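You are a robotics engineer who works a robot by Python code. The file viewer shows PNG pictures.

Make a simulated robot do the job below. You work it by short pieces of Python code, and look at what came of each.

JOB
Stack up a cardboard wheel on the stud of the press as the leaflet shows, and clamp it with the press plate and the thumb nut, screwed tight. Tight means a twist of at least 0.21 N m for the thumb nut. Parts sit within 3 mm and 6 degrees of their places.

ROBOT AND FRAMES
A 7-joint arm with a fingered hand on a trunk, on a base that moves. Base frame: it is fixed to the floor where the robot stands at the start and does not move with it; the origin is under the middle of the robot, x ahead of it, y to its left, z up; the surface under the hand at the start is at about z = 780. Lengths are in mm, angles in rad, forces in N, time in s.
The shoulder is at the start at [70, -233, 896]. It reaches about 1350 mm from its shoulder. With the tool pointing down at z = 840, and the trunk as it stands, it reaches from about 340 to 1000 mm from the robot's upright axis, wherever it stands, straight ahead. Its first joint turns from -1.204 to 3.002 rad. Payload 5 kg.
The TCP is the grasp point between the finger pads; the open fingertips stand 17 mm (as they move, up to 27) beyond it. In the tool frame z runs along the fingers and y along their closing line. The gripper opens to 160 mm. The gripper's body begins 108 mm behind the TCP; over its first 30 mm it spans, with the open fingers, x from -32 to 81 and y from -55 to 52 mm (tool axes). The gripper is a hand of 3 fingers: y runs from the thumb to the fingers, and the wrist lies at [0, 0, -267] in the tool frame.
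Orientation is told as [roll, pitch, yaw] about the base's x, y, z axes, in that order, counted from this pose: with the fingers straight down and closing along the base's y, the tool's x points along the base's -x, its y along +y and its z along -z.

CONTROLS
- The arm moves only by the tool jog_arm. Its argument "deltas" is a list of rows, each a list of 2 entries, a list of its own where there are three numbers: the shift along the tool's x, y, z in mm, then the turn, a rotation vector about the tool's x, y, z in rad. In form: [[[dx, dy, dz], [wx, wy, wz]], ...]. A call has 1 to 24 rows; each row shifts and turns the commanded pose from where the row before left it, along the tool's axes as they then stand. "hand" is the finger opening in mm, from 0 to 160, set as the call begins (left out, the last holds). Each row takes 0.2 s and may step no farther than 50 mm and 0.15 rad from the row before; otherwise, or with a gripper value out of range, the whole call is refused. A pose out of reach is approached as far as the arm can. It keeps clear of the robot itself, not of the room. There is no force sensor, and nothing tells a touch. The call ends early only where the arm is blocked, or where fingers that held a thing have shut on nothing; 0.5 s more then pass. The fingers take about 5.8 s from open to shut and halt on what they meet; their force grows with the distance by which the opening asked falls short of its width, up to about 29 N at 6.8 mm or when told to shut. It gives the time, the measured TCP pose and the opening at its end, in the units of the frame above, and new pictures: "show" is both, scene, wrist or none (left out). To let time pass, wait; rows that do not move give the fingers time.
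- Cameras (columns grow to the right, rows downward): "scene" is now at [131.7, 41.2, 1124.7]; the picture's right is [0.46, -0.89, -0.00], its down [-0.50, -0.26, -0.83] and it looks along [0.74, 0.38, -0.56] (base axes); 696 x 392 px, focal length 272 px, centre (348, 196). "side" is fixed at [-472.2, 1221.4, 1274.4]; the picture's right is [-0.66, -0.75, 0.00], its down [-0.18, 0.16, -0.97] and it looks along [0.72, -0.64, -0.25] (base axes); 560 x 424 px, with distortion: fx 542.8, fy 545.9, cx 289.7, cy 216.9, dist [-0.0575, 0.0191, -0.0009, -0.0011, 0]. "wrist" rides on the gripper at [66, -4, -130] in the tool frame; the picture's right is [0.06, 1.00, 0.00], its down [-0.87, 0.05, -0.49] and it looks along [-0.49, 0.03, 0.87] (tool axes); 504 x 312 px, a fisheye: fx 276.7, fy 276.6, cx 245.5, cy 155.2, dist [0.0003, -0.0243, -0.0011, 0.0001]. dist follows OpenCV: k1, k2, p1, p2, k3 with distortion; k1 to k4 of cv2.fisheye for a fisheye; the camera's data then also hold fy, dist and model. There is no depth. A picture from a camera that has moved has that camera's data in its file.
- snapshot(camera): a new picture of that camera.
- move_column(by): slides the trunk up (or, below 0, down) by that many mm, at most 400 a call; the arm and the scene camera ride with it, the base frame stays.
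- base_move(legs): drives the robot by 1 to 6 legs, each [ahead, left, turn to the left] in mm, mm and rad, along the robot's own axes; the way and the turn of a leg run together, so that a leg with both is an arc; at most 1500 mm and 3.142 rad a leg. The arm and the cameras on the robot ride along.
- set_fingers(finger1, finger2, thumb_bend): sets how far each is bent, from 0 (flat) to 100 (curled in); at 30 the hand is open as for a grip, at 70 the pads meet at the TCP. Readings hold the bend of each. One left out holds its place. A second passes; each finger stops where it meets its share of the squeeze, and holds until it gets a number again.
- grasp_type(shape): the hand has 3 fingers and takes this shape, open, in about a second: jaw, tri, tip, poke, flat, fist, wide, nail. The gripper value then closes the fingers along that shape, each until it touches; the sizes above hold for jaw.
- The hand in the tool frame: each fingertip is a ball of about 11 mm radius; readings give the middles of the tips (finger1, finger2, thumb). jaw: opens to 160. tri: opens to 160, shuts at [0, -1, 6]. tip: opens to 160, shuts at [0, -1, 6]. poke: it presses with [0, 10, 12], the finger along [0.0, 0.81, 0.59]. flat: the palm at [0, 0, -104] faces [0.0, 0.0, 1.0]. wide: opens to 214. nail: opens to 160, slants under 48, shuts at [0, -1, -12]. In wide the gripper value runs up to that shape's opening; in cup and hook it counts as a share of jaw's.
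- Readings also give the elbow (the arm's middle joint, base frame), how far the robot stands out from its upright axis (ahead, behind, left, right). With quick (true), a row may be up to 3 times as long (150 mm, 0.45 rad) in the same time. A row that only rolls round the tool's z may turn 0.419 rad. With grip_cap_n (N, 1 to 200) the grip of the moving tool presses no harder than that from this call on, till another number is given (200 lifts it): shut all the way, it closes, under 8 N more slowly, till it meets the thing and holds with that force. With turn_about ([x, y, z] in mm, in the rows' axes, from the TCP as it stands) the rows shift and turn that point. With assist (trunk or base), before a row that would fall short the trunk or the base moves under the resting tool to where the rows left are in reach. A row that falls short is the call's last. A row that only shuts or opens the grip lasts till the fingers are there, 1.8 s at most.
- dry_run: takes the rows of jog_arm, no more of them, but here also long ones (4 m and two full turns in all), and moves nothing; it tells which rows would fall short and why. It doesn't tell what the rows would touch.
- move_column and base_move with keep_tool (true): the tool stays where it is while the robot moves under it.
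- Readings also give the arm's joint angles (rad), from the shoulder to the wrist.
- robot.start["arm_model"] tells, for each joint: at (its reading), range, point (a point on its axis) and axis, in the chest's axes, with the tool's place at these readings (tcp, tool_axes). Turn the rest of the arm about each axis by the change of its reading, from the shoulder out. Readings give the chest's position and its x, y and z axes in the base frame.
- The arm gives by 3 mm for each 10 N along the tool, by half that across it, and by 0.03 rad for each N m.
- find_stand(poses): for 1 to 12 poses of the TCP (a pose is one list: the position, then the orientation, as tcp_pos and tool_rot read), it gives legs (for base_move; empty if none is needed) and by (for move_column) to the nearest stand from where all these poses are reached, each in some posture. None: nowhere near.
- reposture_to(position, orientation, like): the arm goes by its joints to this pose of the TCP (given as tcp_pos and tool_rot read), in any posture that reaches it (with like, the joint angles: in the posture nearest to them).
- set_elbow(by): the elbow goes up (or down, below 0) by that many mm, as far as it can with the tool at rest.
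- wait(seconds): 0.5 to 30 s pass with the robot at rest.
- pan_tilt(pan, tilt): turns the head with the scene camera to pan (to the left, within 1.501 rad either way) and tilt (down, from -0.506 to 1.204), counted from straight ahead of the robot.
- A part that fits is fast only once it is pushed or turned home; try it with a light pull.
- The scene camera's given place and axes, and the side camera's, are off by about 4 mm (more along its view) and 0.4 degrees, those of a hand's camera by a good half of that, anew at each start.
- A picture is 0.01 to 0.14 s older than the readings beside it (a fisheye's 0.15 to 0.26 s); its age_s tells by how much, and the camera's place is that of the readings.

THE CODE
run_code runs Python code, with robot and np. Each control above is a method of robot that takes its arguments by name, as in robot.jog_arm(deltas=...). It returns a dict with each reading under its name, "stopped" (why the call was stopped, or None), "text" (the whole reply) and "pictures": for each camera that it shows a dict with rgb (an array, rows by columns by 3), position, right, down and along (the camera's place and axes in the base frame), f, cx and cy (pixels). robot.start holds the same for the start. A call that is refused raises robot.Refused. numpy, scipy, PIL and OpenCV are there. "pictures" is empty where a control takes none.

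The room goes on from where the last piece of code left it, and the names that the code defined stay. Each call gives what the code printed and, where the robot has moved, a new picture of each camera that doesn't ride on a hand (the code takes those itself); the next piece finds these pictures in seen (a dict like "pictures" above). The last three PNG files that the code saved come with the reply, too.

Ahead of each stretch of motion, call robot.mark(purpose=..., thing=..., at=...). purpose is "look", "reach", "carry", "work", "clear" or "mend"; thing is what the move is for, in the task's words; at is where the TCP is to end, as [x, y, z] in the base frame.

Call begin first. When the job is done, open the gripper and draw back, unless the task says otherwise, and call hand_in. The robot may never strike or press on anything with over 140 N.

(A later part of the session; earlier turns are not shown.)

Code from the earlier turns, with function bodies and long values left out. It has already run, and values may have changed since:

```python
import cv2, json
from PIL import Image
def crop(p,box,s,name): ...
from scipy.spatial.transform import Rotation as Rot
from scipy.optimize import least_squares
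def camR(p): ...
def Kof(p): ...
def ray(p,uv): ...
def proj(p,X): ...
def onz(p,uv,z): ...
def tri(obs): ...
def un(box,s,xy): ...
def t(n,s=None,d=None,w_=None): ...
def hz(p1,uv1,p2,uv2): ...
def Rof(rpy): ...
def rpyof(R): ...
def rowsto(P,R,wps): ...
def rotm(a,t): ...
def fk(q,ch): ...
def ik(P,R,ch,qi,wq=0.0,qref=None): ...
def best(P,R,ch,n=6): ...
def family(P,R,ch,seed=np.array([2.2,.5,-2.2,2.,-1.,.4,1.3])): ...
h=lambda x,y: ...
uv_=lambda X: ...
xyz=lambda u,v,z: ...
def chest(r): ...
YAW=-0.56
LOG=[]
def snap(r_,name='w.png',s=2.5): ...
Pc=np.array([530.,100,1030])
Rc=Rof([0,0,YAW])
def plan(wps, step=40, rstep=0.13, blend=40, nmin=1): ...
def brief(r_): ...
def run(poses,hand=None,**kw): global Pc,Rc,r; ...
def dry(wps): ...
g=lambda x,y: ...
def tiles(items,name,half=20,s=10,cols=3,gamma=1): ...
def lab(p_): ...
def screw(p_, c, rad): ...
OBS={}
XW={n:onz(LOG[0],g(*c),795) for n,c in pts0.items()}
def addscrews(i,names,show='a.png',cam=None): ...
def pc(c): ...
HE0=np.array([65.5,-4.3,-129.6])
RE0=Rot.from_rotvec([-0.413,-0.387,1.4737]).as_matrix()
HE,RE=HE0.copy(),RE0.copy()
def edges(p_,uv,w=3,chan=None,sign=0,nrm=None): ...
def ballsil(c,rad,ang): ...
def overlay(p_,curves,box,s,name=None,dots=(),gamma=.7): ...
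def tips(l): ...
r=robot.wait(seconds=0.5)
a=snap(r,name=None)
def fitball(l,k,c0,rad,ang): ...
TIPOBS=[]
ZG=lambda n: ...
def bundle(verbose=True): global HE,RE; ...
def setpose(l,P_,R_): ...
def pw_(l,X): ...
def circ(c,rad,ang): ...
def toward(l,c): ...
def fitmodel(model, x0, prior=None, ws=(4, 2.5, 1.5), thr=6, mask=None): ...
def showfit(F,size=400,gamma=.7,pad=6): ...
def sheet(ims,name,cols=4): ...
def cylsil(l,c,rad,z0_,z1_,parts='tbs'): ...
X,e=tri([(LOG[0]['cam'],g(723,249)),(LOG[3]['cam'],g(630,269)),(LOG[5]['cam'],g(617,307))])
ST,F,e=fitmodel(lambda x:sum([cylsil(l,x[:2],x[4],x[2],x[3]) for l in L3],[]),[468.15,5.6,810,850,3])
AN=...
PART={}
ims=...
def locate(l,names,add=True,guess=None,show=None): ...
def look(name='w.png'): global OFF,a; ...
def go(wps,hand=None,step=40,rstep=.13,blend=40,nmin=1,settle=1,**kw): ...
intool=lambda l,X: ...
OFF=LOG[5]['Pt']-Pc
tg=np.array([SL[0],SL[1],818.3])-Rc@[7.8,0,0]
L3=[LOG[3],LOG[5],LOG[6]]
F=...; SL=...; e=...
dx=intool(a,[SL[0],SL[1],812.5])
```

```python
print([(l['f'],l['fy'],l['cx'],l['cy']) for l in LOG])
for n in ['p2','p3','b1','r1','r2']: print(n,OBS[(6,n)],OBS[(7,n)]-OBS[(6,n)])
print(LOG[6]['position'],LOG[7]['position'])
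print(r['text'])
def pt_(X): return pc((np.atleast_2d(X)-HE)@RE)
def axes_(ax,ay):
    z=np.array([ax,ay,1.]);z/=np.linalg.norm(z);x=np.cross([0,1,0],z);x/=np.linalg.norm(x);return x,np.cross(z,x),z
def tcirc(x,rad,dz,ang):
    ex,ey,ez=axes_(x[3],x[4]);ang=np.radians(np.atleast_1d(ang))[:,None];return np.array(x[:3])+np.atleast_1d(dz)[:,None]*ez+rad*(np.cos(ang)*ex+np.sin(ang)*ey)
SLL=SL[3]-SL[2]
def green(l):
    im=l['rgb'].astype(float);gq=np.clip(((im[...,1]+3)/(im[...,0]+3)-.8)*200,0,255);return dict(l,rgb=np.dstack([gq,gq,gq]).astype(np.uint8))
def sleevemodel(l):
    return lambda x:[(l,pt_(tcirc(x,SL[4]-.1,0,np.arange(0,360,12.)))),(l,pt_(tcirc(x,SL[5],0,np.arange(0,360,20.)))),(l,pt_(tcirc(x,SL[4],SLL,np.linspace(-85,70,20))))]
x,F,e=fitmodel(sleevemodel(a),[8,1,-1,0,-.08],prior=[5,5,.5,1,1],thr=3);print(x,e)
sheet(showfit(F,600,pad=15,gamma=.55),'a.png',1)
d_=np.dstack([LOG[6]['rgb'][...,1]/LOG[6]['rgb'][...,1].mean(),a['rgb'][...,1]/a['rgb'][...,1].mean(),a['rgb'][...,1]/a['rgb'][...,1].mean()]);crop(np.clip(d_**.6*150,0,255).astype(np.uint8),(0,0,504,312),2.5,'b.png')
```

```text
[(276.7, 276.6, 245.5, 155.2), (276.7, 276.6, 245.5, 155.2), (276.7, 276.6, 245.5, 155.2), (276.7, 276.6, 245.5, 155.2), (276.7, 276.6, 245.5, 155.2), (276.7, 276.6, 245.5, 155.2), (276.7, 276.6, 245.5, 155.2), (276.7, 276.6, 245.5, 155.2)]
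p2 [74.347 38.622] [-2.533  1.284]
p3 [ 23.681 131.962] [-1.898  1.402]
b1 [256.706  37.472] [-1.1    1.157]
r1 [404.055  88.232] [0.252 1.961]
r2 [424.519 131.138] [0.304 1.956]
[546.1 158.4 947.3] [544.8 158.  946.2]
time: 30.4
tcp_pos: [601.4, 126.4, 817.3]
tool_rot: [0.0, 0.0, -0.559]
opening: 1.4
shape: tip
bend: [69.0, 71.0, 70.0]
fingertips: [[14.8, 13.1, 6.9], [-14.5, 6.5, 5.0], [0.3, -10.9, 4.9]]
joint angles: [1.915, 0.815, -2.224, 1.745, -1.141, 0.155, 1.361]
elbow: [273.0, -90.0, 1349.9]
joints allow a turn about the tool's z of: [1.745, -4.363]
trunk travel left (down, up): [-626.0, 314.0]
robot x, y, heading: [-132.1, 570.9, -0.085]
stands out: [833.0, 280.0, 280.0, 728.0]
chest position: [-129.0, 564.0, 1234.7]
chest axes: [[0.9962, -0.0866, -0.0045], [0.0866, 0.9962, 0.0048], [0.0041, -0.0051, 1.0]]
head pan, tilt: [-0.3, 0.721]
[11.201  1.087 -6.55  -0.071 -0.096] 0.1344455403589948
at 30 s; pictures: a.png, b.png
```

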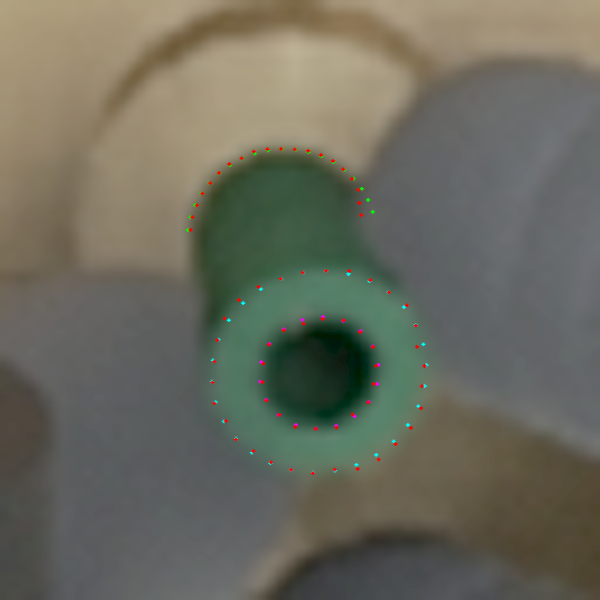

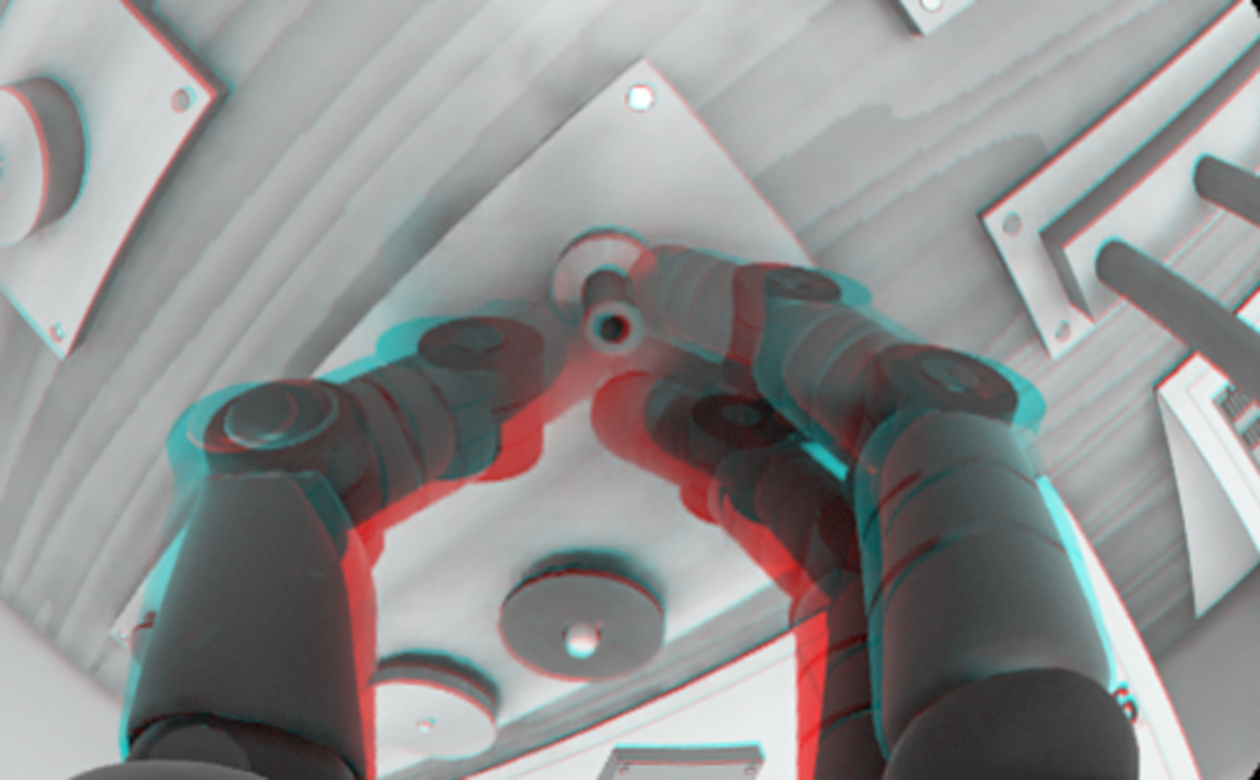

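```python
robot.mark(purpose='carry',thing='the green sleeve',at=[475,1,880])
go([(Pc+[0,0,8],None)],step=4)
look(None);crop(a,(170,70,330,200),7,'w.png')
def sleevemodel(l,ro=6.05,rb=5.8):
    return lambda x:[(l,pt_(tcirc(x,ro,0,np.arange(0,360,12.)))),(l,pt_(tcirc(x,3.2,0,np.arange(0,360,20.)))),(l,pt_(tcirc(x,rb,SLL,np.linspace(-85,60,20))))]
ims=[]
for l in LOG[7:9]:
    x,F,e=fitmodel(sleevemodel(l),[9,1,-2.3,0,-.08],prior=[5,5,.05,1,1],thr=3);print(x,e,'bottom',tcirc(x,0,SLL,0));ims+=showfit(F,500,pad=15,gamma=.55)
sheet(ims,'a.png',2)
```

```text
t 31.6 stop None tcp [599.4, 127.2, 825.3] [0.0, 0.0, -0.559] err [-2.77   0.987  0.154] open 0.5 [68.0, 71.0, 70.0] [[14.8, 13.1, 6.9], [-14.5, 6.5, 5.0], [0.3, -10.9, 4.9]] q [1.925, 0.819, -2.218, 1.754, -1.154, 0.161, 1.365] elbow v -147
{"joints allow a turn about the tool's z of": [1.745, -4.363]}
pic 8
screws {'p2': 0.06, 'p3': 0.11, 'b1': 0.05, 'b4': 0.05, 'r1': 0.13, 'r2': 0.09} shift [0.892 1.09  0.277]
true tcp [600.951 128.512 825.314] [-0.001  0.    -0.559] true-cmd [-1.218  2.299  0.167]
[ 9.243  1.224 -2.295 -0.049 -0.103] 0.10295699656093375 bottom [[ 8.124 -1.116 20.503]]
[ 9.875  1.02  -2.286 -0.09  -0.084] 0.1277697503270686 bottom [[ 7.827 -0.894 20.487]]
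at 32 s; pictures: scene, side, w.png, a.png
```

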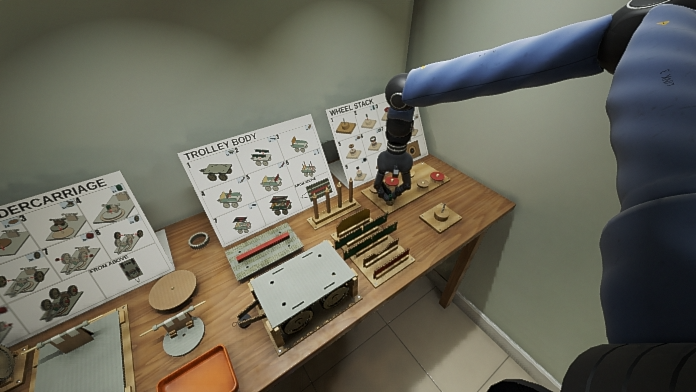

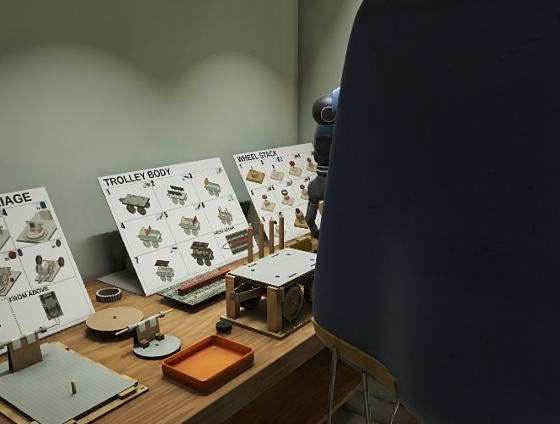

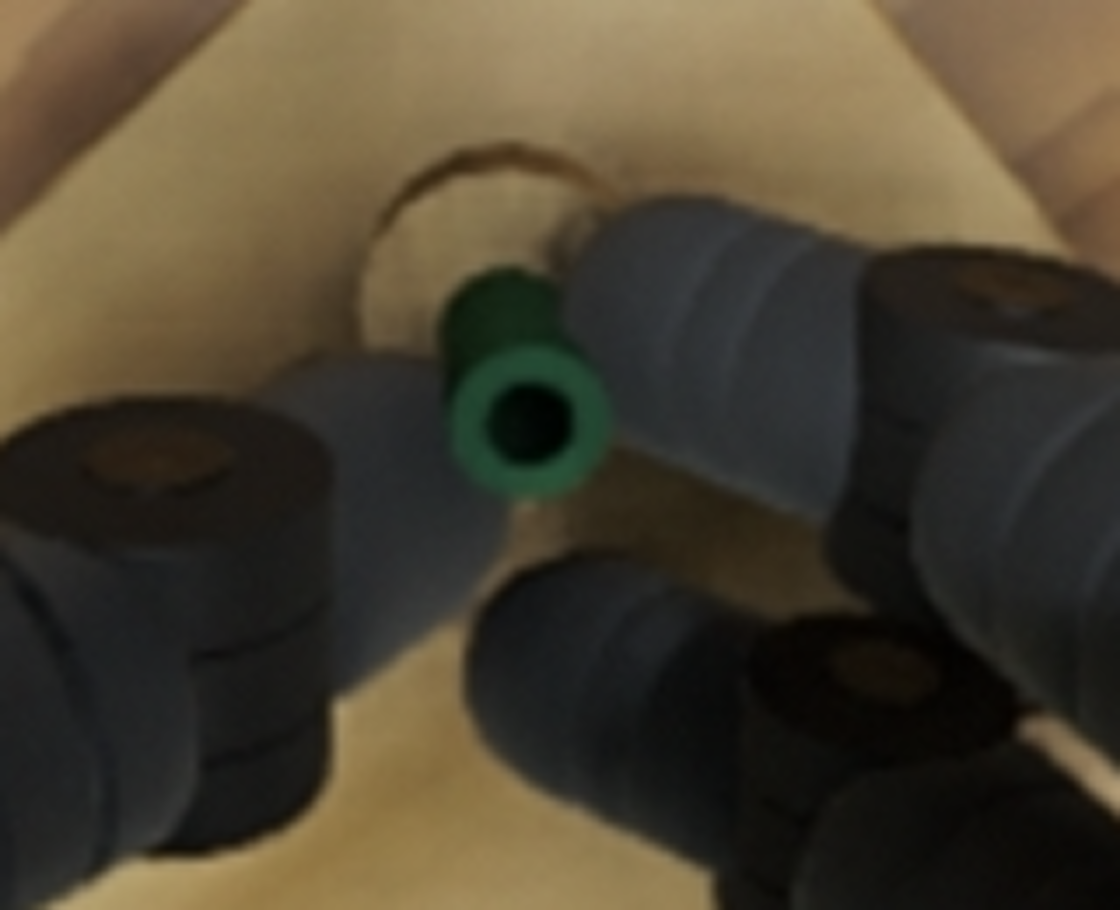

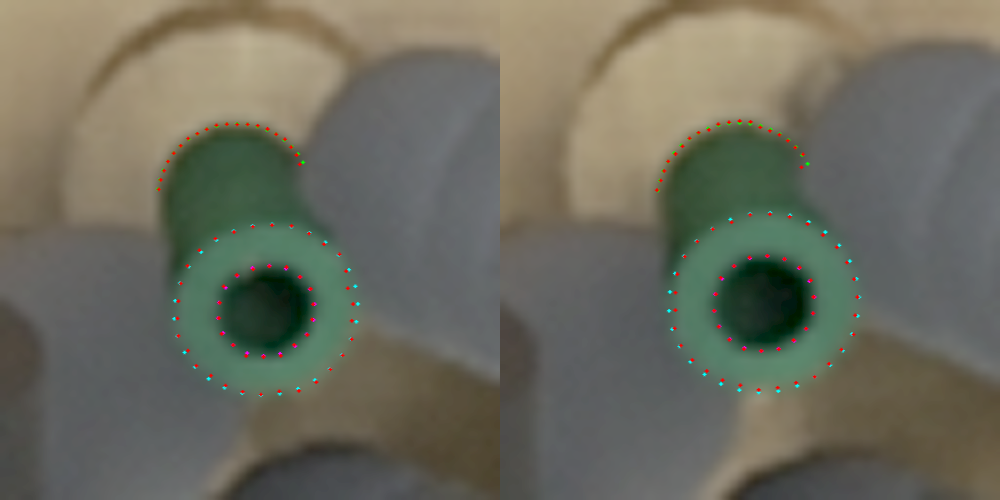

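```python
go([(Pc+[1.2,-1.2,5],None),(Pc+[1.2,-1.2,35],None)],step=8,blend=4)
look()
x,F,e=fitmodel(sleevemodel(a),x,prior=[5,5,.05,1,1],thr=3);print(x,e,'bottom',tcirc(x,0,SLL,0));sheet(showfit(F,600,pad=15,gamma=.55),'a.png',1)
```

```text
t 33.3 stop None tcp [603.0, 126.1, 859.9] [0.0, 0.0, -0.559] err [-0.37   1.087 -0.246] open 1.3 [69.0, 71.0, 70.0] [[14.8, 13.1, 6.9], [-14.5, 6.5, 5.0], [-0.9, -12.2, 6.1]] q [1.972, 0.82, -2.213, 1.758, -1.189, 0.197, 1.361] elbow v -148
{"joints allow a turn about the tool's z of": [1.745, -4.363]}
pic 9
screws {'p2': 0.09, 'p3': 0.1, 'b1': 0.12, 'r1': 0.03, 'r2': 0.03} shift [ 0.46   0.187 -2.885]
true tcp [603.46  126.656 857.511] [-0.    -0.    -0.559] true-cmd [ 0.09   1.643 -2.635]
[ 9.425  0.762 -2.275 -0.053 -0.085] 0.1758680174475368 bottom [[ 8.204 -1.175 20.556]]
at 33 s; pictures: scene, side, w.png, a.png
```

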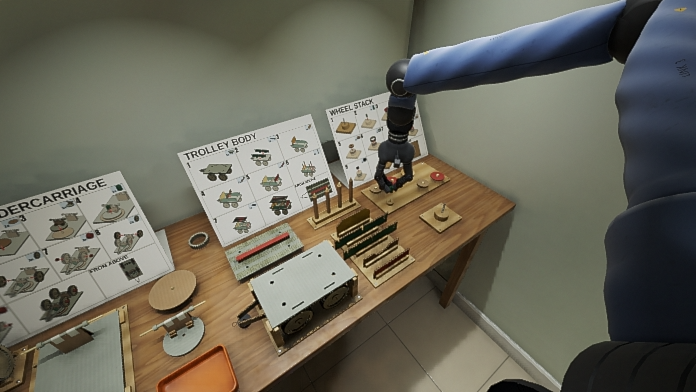

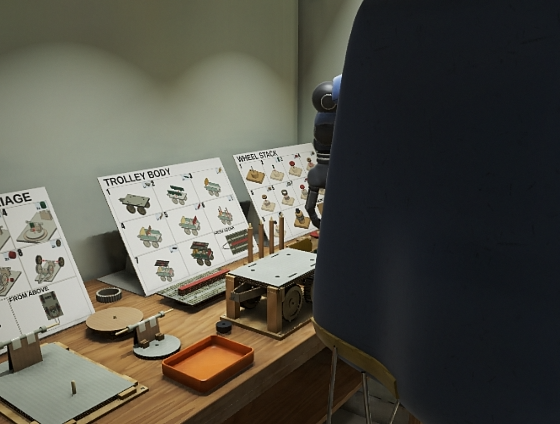

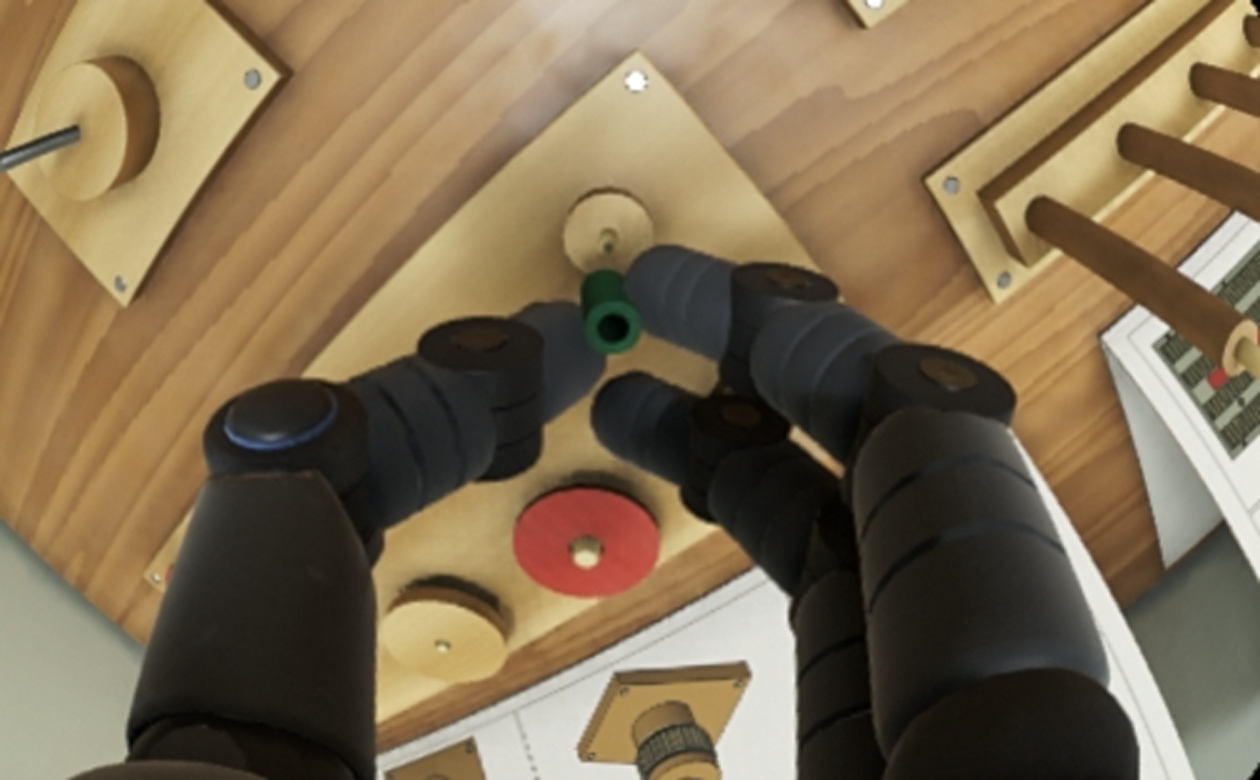

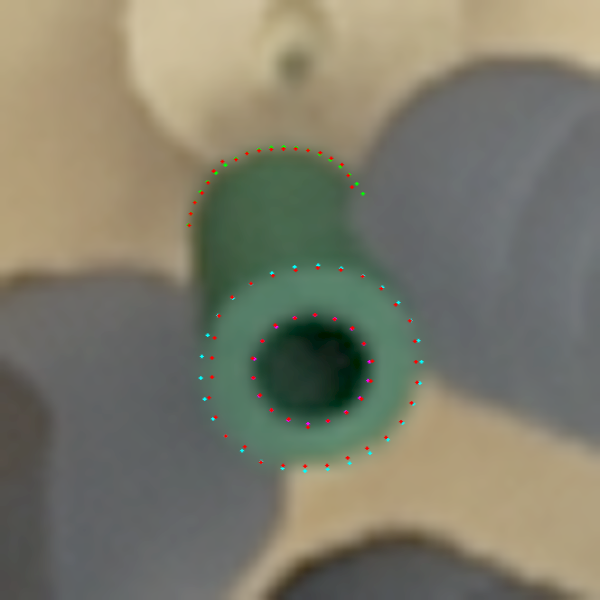

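```python
import inspect
for i in (6,8,9): LOG[i]['loose']=5
LOG[0]['loose']=1.5
def go(wps,hand=None,step=40,rstep=.13,blend=40,nmin=1,settle=3,**kw):
    po=plan(wps,step,rstep,blend,nmin);return run(po+[po[-1]]*settle,hand,**kw)
def level(x,yaw):
    ez=axes_(x[3],x[4])[2];v=np.cross(ez,[0,0,1]);n=np.linalg.norm(v)
    return Rof([0,0,yaw])@Rot.from_rotvec(v/max(n,1e-9)*np.arcsin(n)).as_matrix()
x[4]=-0.092
Rn=level(x,YAW);bot=tcirc(x,0,SLL,0)[0]
stud=sum(XW['p%d'%k] for k in (1,2,3,4))/4
tg=np.array([stud[0],stud[1],848+26])-Rn@bot
robot.mark(purpose='carry',thing='the green sleeve',at=tg.tolist())
go([(Pc+[-20,-25,45],None),(tg+[.7,-1.3,12],Rn),(tg+[.7,-1.3,0],None)],step=30,blend=25)
look()
```

```text
t 35.8 stop None tcp [476.1, -1.5, 893.7] [0.092, 0.056, -0.555] err [-0.392  0.061 -0.412] open 1.3 [69.0, 71.0, 70.0] [[14.8, 13.1, 6.9], [-14.5, 6.5, 5.0], [-0.9, -12.2, 6.1]] q [2.138, 1.187, -2.264, 1.894, -1.295, 0.223, 1.133] elbow v -206
{"joints allow a turn about the tool's z of": [1.92, -4.014]}
pic 10
screws {'p1': 0.05, 'p2': 0.05, 'p4': 0.07, 'b1': 0.28, 'b2': 0.02, 'b3': 0.22, 'r1': 0.77, 'r2': 0.2, 'k1': 0.36} shift [-1.207 -1.056  0.333]
true tcp [475.112  -2.562 894.461] [ 0.091  0.056 -0.555] true-cmd [-1.38  -1.001  0.348]
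at 36 s; pictures: scene, side, w.png
```

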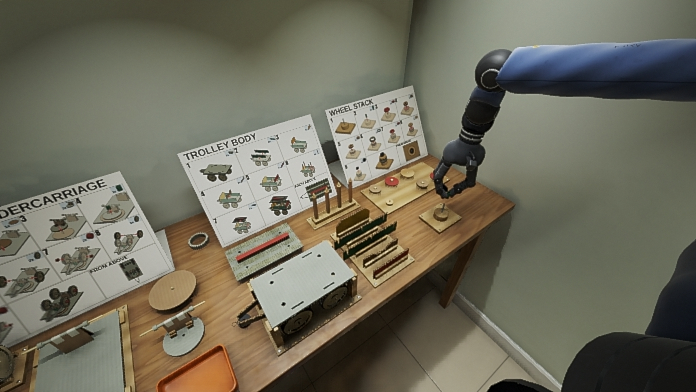

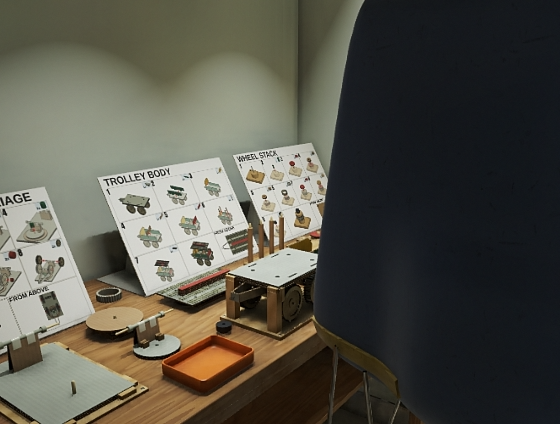

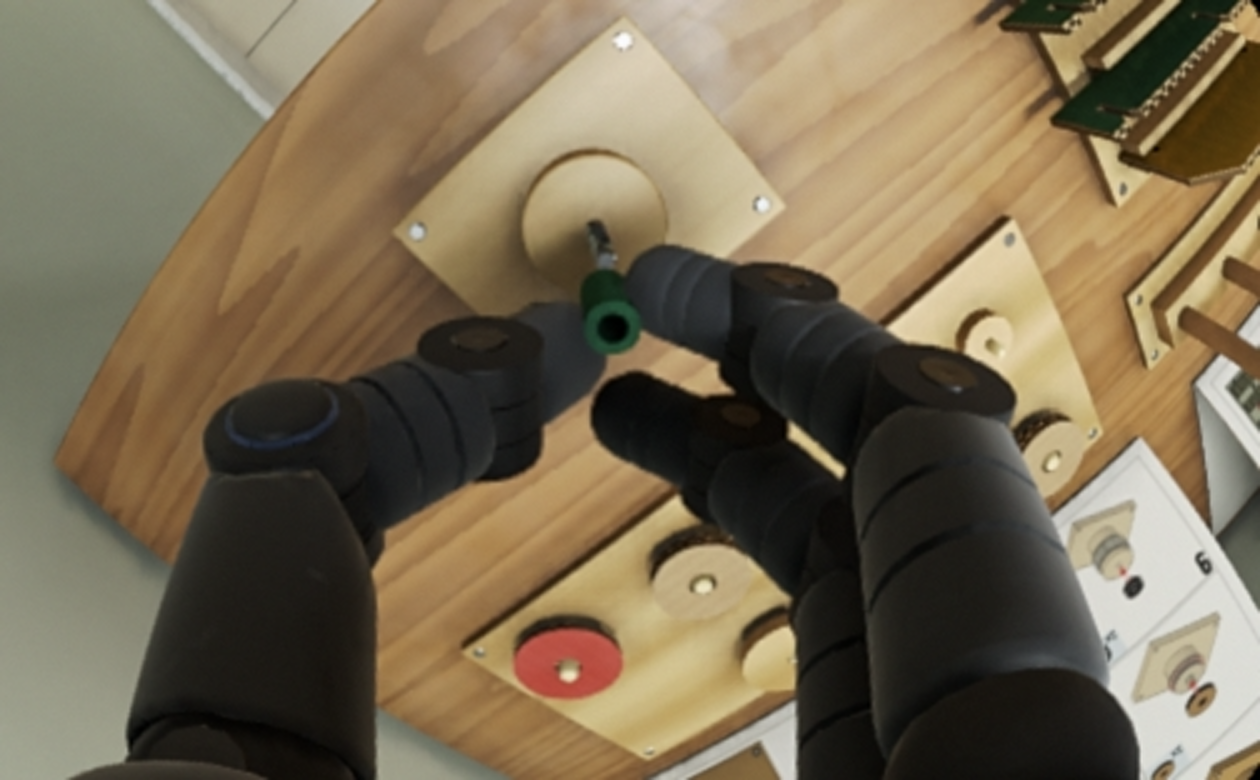

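```python
def bundle(verbose=True):
    global HE,RE
    ims=sorted({k[0] for k in OBS});nms=sorted({k[1] for k in OBS})
    R00={i:camR(LOG[i])@RE0.T for i in ims}
    x0=np.r_[HE-HE0,Rot.from_matrix(RE@RE0.T).as_rotvec(),np.concatenate([np.r_[LOG[i]['Pt']-LOG[i]['P'],Rot.from_matrix(LOG[i]['Rt']@R00[i].T).as_rotvec()] for i in ims]),np.concatenate([XW[n] for n in nms])]
    Pm=np.array([LOG[i]['P'] for i in ims]);Cm=np.array([LOG[i]['position'] for i in ims]);Rb=np.array([R00[i] for i in ims]);lo=np.array([LOG[i].get('loose',1) for i in ims])[:,None]
    w2=np.array([Rot.from_matrix(LOG[i]['R']@R00[i].T).as_rotvec() for i in ims])
    ks=list(OBS);ii=np.array([ims.index(k[0]) for k in ks]);jj=np.array([nms.index(k[1]) for k in ks]);uv=np.array([OBS[k] for k in ks]);N=len(ims)
    def unpack(x):
        d=x[6:6+6*N].reshape(N,6)
        return HE0+x[:3],Rot.from_rotvec(x[3:6]).as_matrix()@RE0,Pm+d[:,:3],Rot.from_rotvec(d[:,3:]).as_matrix()@Rb,x[6+6*N:].reshape(-1,3),d
    def f(x,parts=False):
        he,re,P_,R_,X_,d=unpack(x);X=dict(zip(nms,X_));res=[x[:3]/2.5,x[3:6]/.004]
        for t0,u_,sg in TIPOBS:res.append((pc(re.T@(t0-he))[0]-u_)/sg)
        res+=[(d[:,:3]/.7/lo).ravel(),((P_+R_@HE0-Cm)/.7/lo).ravel(),d[:,3:].ravel()/.0015,(d[:,3:]-w2).ravel()/.0015]
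        e=pc((np.einsum('nj,njk->nk',X_[jj]-P_[ii],R_[ii])-he)@re)-uv;res.append(e.ravel()/.12)
        for gname in 'pbr':
            zs=np.array([X[n][2] for n in nms if n[0]==gname and len(n)==2]);res.append((zs-zs.mean())/.05)
        for gname in 'pb':
            q=[X[gname+str(k)] for k in (1,2,3,4)];res+=[(q[0]+q[2]-q[1]-q[3])/.05,[(np.linalg.norm(q[0]-q[2])-np.linalg.norm(q[1]-q[3]))/.05]]
        return e if parts else np.concatenate(res)
    s=least_squares(f,x0,loss='soft_l1',f_scale=2.5,x_scale='jac',max_nfev=40)
    HE,RE,P_,R_,X_,d=unpack(s.x);XW.update(zip(nms,X_))
    for j,i in enumerate(ims): setpose(LOG[i],P_[j],R_[j])
    e=f(s.x,True);print('HE',HE,'rot',s.x[3:6],'rms',e.std().round(3),'press',sum(XW['p%d'%k] for k in (1,2,3,4))/4,'board z',XW['b1'][2].round(2))
    if verbose:
        for j,i in enumerate(ims):print(i,P_[j],d[j,:3],P_[j]+R_[j]@HE0-Cm[j],'rms',e[ii==j].std().round(2))
OBS[(10,'b4')]=screw(a,g(479,653),2.2)
bundle()
L3=[LOG[3],LOG[5],LOG[6]]
SL,F,e=fitmodel(lambda x:sum([cylsil(l,x[:2],x[4],x[2],x[3]) for l in L3],[])+[(l,pw_(l,circ([x[0],x[1],x[3]],x[5],np.arange(0,360,20.)))) for l in L3[1:]],SL,ws=(2,1.5));print('sleeve',SL,e)
L4=[LOG[i] for i in (3,5,9,10)]
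SB,F,e=fitmodel(lambda x:[(l,pw_(l,circ(x[:3],x[3],np.arange(0,360,12.)))) for l in L4],[*SL[:2],794,12.5],ws=(3,2,1.5),thr=3);print('stand',SB,e);ims=showfit(F,300)
ST,F,e=fitmodel(lambda x:sum([cylsil(l,x[:2],x[4],x[2],x[3],'bs' if l is LOG[10] else 'tbs') for l in L4],[]),ST,ws=(2.5,1.5));print('stud',ST,e);ims+=showfit(F,300)
AN,F,e=fitmodel(lambda x:sum([cylsil(l,x[:2],x[4],x[2],x[3],'tb')+[(l,pw_(l,circ([x[0],x[1],x[3]],x[4],toward(l,x[:3])+np.linspace(-70,70,14))))] for l in L4],[]),AN,thr=3,ws=(2,1.5));print('anvil',AN,e);ims+=showfit(F,300)
sheet(ims,'b.png')
print('top in tool at grasp',intool(LOG[7],[SL[0],SL[1],SL[3]]))
x,F,e=fitmodel(sleevemodel(a,5.8,5.8),x,prior=[5,5,.05,1,1],thr=3);bot=tcirc(x,0,SLL,0)[0];print(x,e,'bottom',bot,a['Pt']+a['Rt']@bot,a['Rt']@axes_(*x[3:])[2])
overlay(a,[f_[1] for f_ in F]+[pw_(a,circ([ST[0],ST[1],z_],ST[4],np.arange(0,360,20.))) for z_ in ST[2:4]],(215,80,275,150),14,'a.png',gamma=.6);
```

```text
HE [  68.03    -2.533 -131.221] rot [ 0. -0. -0.] rms 0.059 press [468.488   6.188 790.874] board z 788.19
0 [ 530.31    99.527 1029.659] [ 0.21  -0.973 -0.741] [-0.612 -0.627 -1.639] rms 0.07
3 [584.003 128.66  900.56 ] [ 0.003 -0.14  -0.84 ] [ 0.894 -0.539  0.634] rms 0.05
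5 [591.35  129.959 856.189] [-0.15  -0.041  0.489] [-0.324  0.966 -0.278] rms 0.07
6 [602.416 126.137 819.01 ] [-0.584 -0.363  1.61 ] [-1.212 -0.941  1.381] rms 0.04
7 [602.258 127.05  816.957] [ 0.858  0.65  -0.343] [-0.158  0.157  0.44 ] rms 0.08
8 [600.526 128.163 826.177] [1.126 0.963 0.877] [-0.187  0.492  1.412] rms 0.04
9 [603.004 126.266 857.962] [ 0.004  0.166 -1.938] [-0.08  -0.706 -2.934] rms 0.04
10 [475.926  -1.661 894.569] [-0.174 -0.161  0.869] [-0.594 -0.063  0.01 ] rms 0.06
sleeve [594.01  131.151 799.065 821.733   5.716   3.105] 0.12501334630425148
stand [594.449 130.881 796.954  12.916] 0.14764277780336532
stud [468.428   6.295 811.565 849.806   2.796] 0.09545669371079697
anvil [468.469   6.33  790.815 810.495  23.333] 0.10845805521089738
top in tool at grasp [ 9.173 -0.9   -4.764]
[ 9.441  0.75  -2.284 -0.054 -0.084] 0.10841617842779336 bottom [ 8.203 -1.176 20.546] [468.351   3.851 874.493] [ 0.002  0.007 -1.   ]
at 36 s; pictures: b.png, a.png
```

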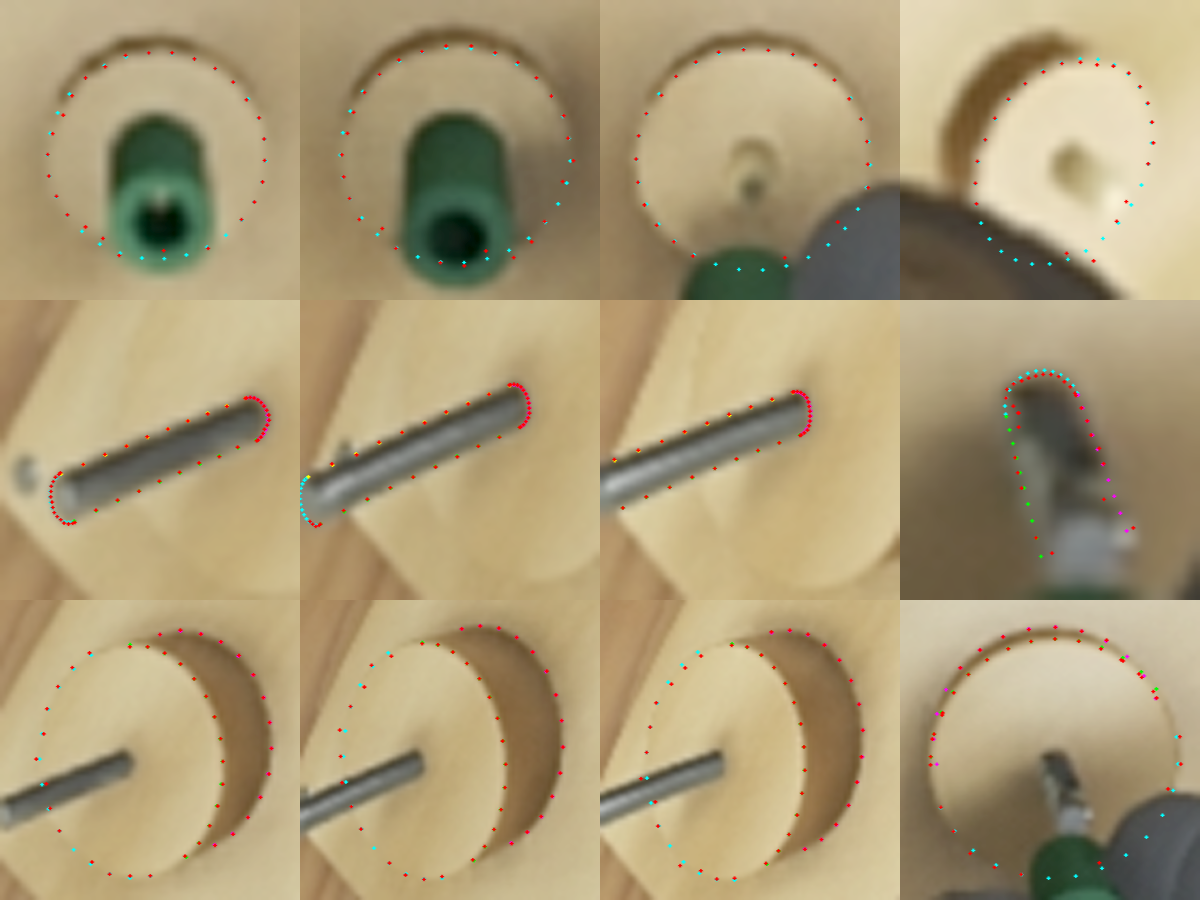

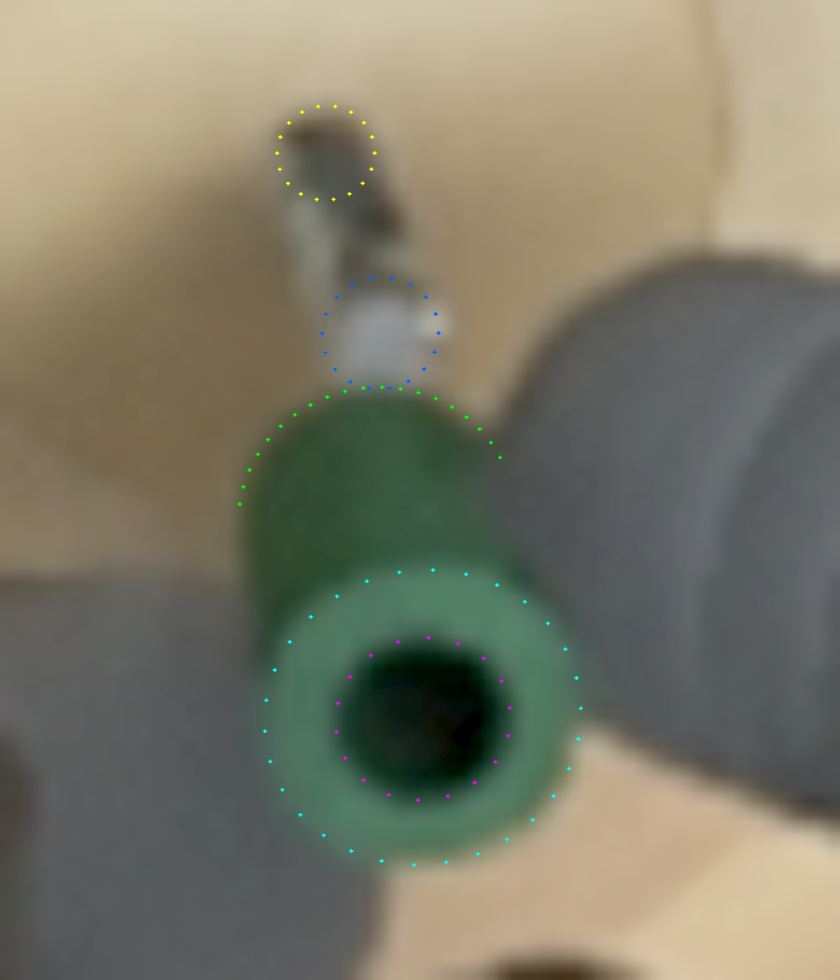

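```python
SL,F,e=fitmodel(lambda x:sum([cylsil(l,x[:2],x[4],x[2],x[3]) for l in L3],[])+[(l,pw_(l,circ([x[0],x[1],x[3]],x[5],np.arange(0,360,20.)))) for l in L3[1:]],np.r_[SB[:3],SB[2]+23,SL[4:]],prior=[5,5,.01,5,5,5],ws=(2,1.5));print('sleeve',SL,e)
SLL=SL[3]-SL[2]
XS=x.copy();XS[2]=19.7-SLL;XS[0]+=.4
def studxy(): return (sum(XW['p%d'%k] for k in (1,2,3,4))/4)[:2]+[-0.03,0.08]
def sleeve_now(show='a.png'):
    global XS,bot
    XS,F,e=fitmodel(sleevemodel(a,5.8,5.8),XS,prior=[5,5,.005,1,1],thr=3,ws=(3,2,1.5));bot=tcirc(XS,0,SLL,0)[0];bw=a['Pt']+a['Rt']@bot
    print(XS,e,'bottom',bot,bw,'axis',a['Rt']@axes_(*XS[3:])[2],'to stud',studxy()-bw[:2],ST[3]-bw[2])
    overlay(a,[f_[1] for f_ in F]+[pw_(a,circ([*studxy(),z_],ST[4],np.arange(0,360,20.))) for z_ in ST[2:4]],(215,80,275,150),12,show,gamma=.6)
    return np.r_[studxy(),ST[3]]-bw
d=sleeve_now()
tg=Pc+d+[0,0,2.5]
robot.mark(purpose='carry',thing='the green sleeve',at=tg.tolist())
go([(tg+[0,0,10],None),(tg,None)],step=8,blend=6,settle=4)
look(None);d=sleeve_now()
```

```text
sleeve [594.659 130.8   796.955 820.028   5.771   3.143] 0.10971624903041698
[ 9.941  0.733 -3.373 -0.061 -0.083] 0.0969198509475437 bottom [ 8.534 -1.162 19.579] [468.076   3.933 875.474] axis [ 0.009  0.005 -1.   ] to stud [0.381 2.335] -25.668241645194485
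t 37.7 stop None tcp [476.0, 4.3, 870.8] [0.092, 0.056, -0.553] err [-0.873  3.526 -0.144] open 1.3 [69.0, 71.0, 70.0] [[14.8, 13.1, 6.9], [-14.5, 6.5, 5.0], [-0.9, -12.2, 6.1]] q [2.117, 1.176, -2.292, 1.899, -1.25, 0.206, 1.145] elbow v -207
{"joints allow a turn about the tool's z of": [1.745, -4.189]}
pic 11
screws {'p1': 0.13, 'p2': 0.28, 'p4': 0.15, 'b1': 0.08, 'b2': 0.31, 'r1': 3.87, 'r2': 0.19, 'k1': 0.11} shift [-0.271 -0.342 -0.453]
true tcp [475.575   3.525 871.062] [ 0.092  0.056 -0.554] true-cmd [-1.298  2.751  0.118]
[ 9.919  0.702 -3.373 -0.059 -0.098] 0.19453530526876048 bottom [ 8.576 -1.547 19.551] [467.501   8.817 851.958] axis [-0.001 -0.007 -1.   ] to stud [ 0.957 -2.549] -2.152141429590756
at 38 s; pictures: scene, side, a.png
```

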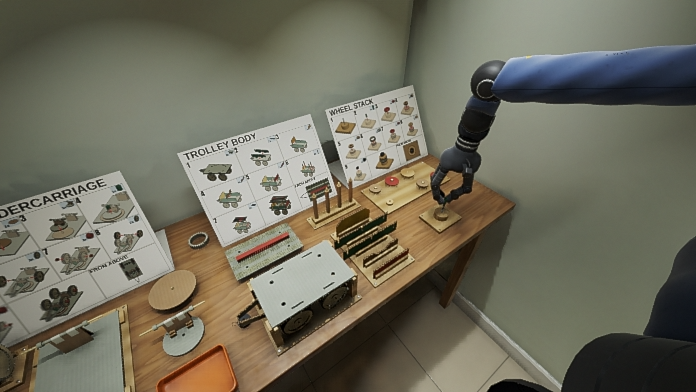

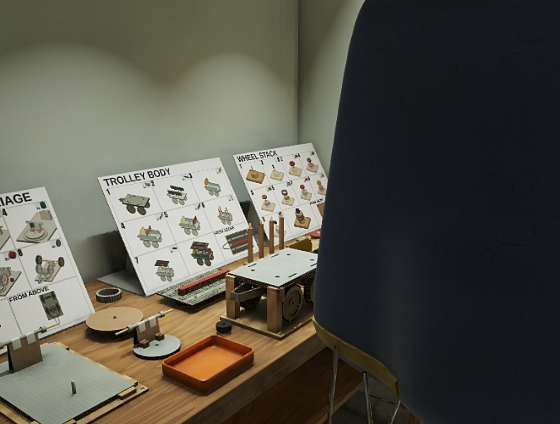

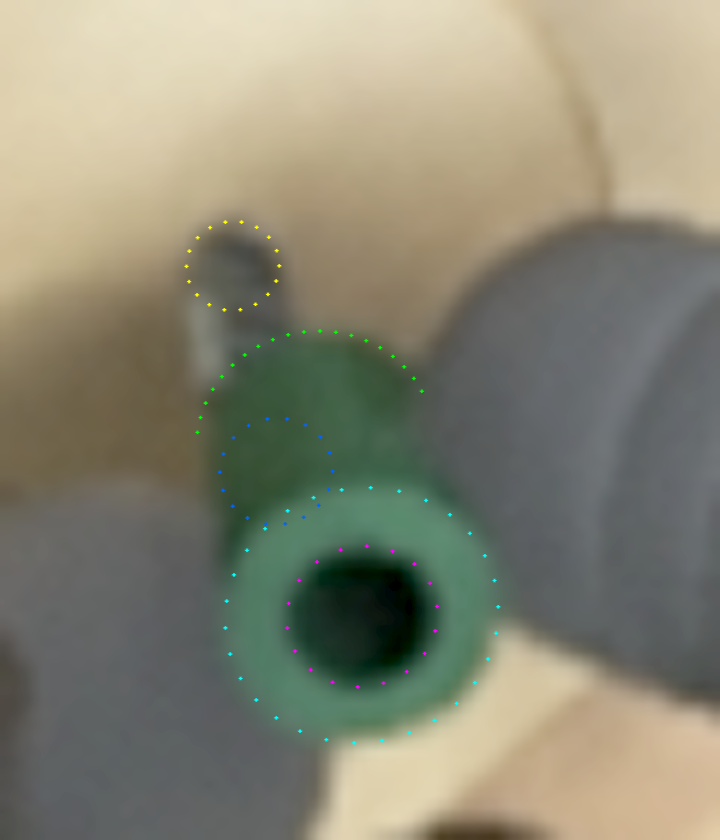

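```python
BOT=np.array([8.53,-1.18,19.58]);XS0=np.array([9.941,0.733,-3.373,-0.061,-0.083])
def sl_err():
    xx,F,e=fitmodel(sleevemodel(a,5.8,5.8),XS0,prior=[5,5,.005,1,1],thr=3,ws=(3,2,1.5))
    bw=a['Pt']+a['Rt']@BOT;d=np.r_[studxy(),ST[3]]-bw;print('fit change',xx-XS0,'to stud',d,'chest',r['chest position'])
    overlay(a,[f_[1] for f_ in sleevemodel(a,5.8,5.8)(XS0)]+[pw_(a,circ([*studxy(),z_],ST[4],np.arange(0,360,20.))) for z_ in ST[2:4]],(215,80,275,150),10,'a.png',gamma=.6);return d
d=sl_err()
go([(Pc+[d[0]*.85,d[1]*.85,0],None)],nmin=2,settle=3)
look(None);d=sl_err()
```

```text
fit change [-0.024 -0.032 -0.     0.002 -0.014] to stud [ 0.724 -2.837 -2.154] chest [-130.6, 563.2, 1235.6]
t 38.8 stop None tcp [478.1, 0.1, 870.9] [0.092, 0.056, -0.553] err [ 0.611  1.738 -0.044] open 1.3 [69.0, 71.0, 70.0] [[14.8, 13.1, 6.9], [-14.5, 6.5, 5.0], [-0.9, -12.2, 6.1]] q [2.117, 1.18, -2.292, 1.892, -1.251, 0.208, 1.136] elbow v -208
{"joints allow a turn about the tool's z of": [1.92, -4.014]}
pic 12
screws {'p1': 0.07, 'p2': 0.12, 'p4': 0.07, 'b1': 0.08, 'b2': 0.13, 'r1': 0.4, 'r2': 0.11, 'k1': 0.06} shift [-1.219 -0.747 -0.005]
true tcp [476.353  -0.325 871.421] [ 0.092  0.056 -0.555] true-cmd [-1.136  1.313  0.477]
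fit change [-0.009 -0.008 -0.     0.001  0.001] to stud [-0.042  0.997 -2.522] chest [-130.6, 563.2, 1235.6]
at 39 s; pictures: scene, side, a.png
```

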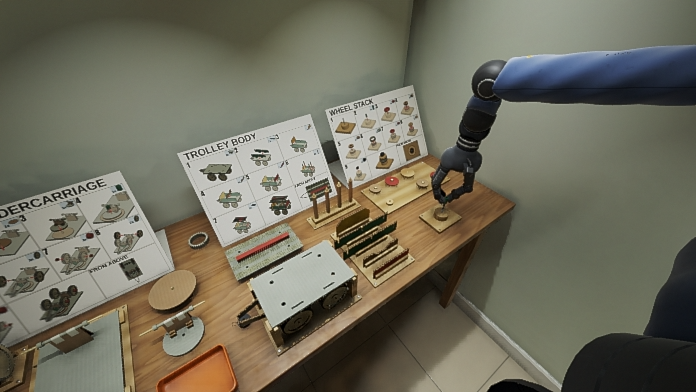

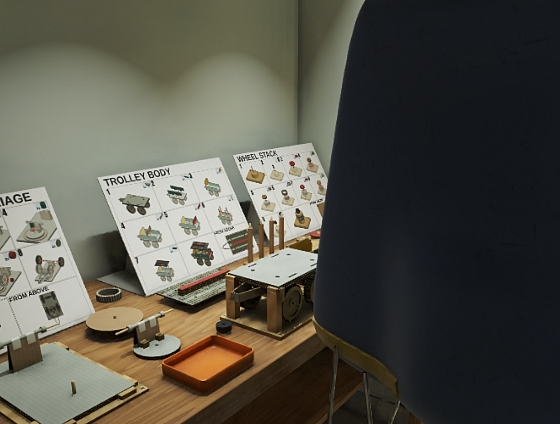

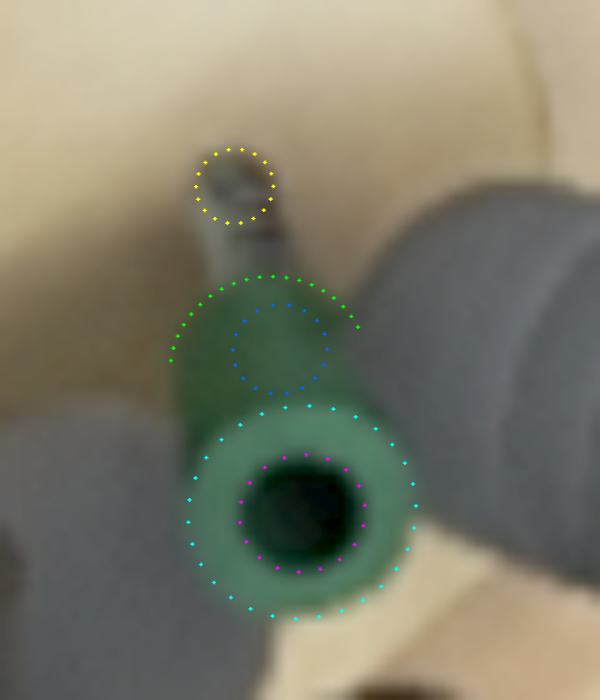

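```python
r=robot.wait(seconds=0.8);brief(r)
look(None);d=sl_err()
```

```text
t 39.6 stop None tcp [478.1, 0.1, 870.9] [0.092, 0.056, -0.553] err [ 0.611  1.738 -0.044] open 1.3 [69.0, 71.0, 70.0] [[14.8, 13.1, 6.9], [-14.5, 6.5, 5.0], [-0.9, -12.2, 6.1]] q [2.117, 1.18, -2.292, 1.892, -1.251, 0.208, 1.136] elbow v -208
pic 13
screws {'p1': 0.05, 'p2': 0.13, 'p4': 0.07, 'b1': 0.1, 'b2': 0.08, 'r2': 0.16, 'k1': 0.1} shift [-1.211 -0.732 -0.039]
true tcp [476.361  -0.309 871.387] [ 0.092  0.056 -0.554] true-cmd [-1.127  1.329  0.443]
fit change [-0.007 -0.02  -0.    -0.001  0.004] to stud [-0.048  0.985 -2.488] chest [-130.6, 563.2, 1235.6]
at 40 s; pictures: scene, side, a.png
```

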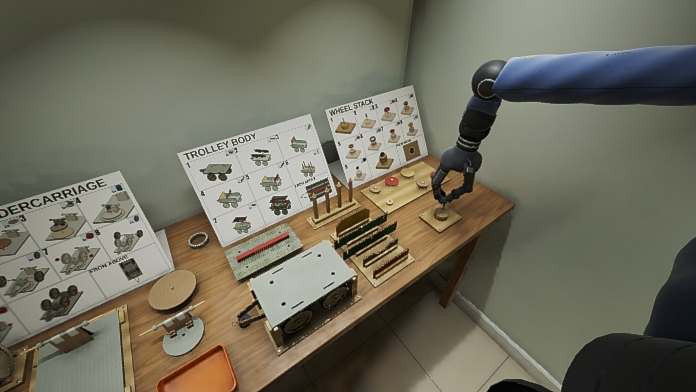

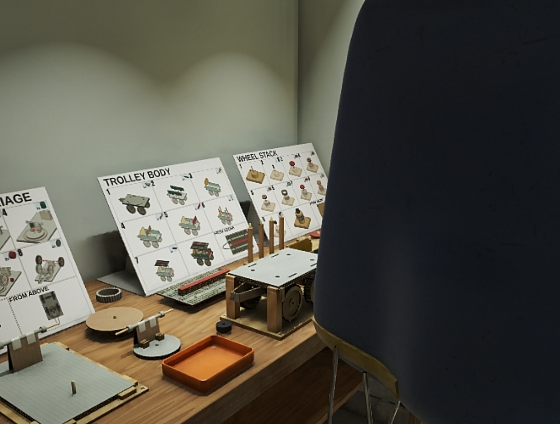

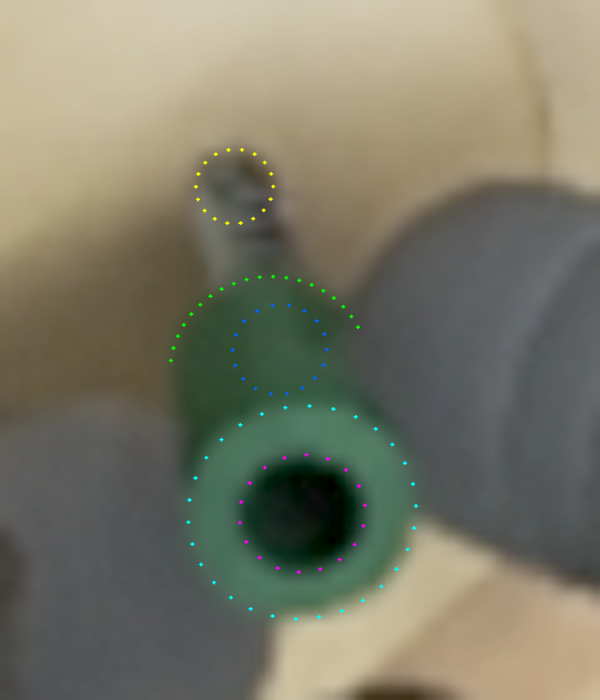

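```python
go([(Pc+[-0.1,1.0,-2.0],None)],nmin=2,settle=2)
look(None);d=sl_err()
```

```text
t 40.5 stop None tcp [477.5, 0.6, 869.3] [0.092, 0.056, -0.553] err [0.111 1.238 0.356] open 1.3 [69.0, 71.0, 70.0] [[14.8, 13.1, 6.9], [-14.5, 6.5, 5.0], [-0.9, -12.2, 6.1]] q [2.114, 1.178, -2.29, 1.894, -1.248, 0.204, 1.138] elbow v -208
{"joints allow a turn about the tool's z of": [1.92, -4.014]}
pic 14
screws {'p1': 0.13, 'p2': 0.25, 'p4': 0.09, 'b1': 0.03, 'b2': 0.18, 'r1': 4.39, 'r2': 0.1, 'k1': 0.1} shift [-1.291 -0.244  0.036]
true tcp [475.842   0.525 869.539] [ 0.092  0.056 -0.554] true-cmd [-1.547  1.163  0.595]
fit change [ 0.011  0.001 -0.    -0.001  0.002] to stud [ 0.455  0.151 -0.633] chest [-130.6, 563.2, 1235.6]
at 41 s; pictures: scene, side, a.png
```

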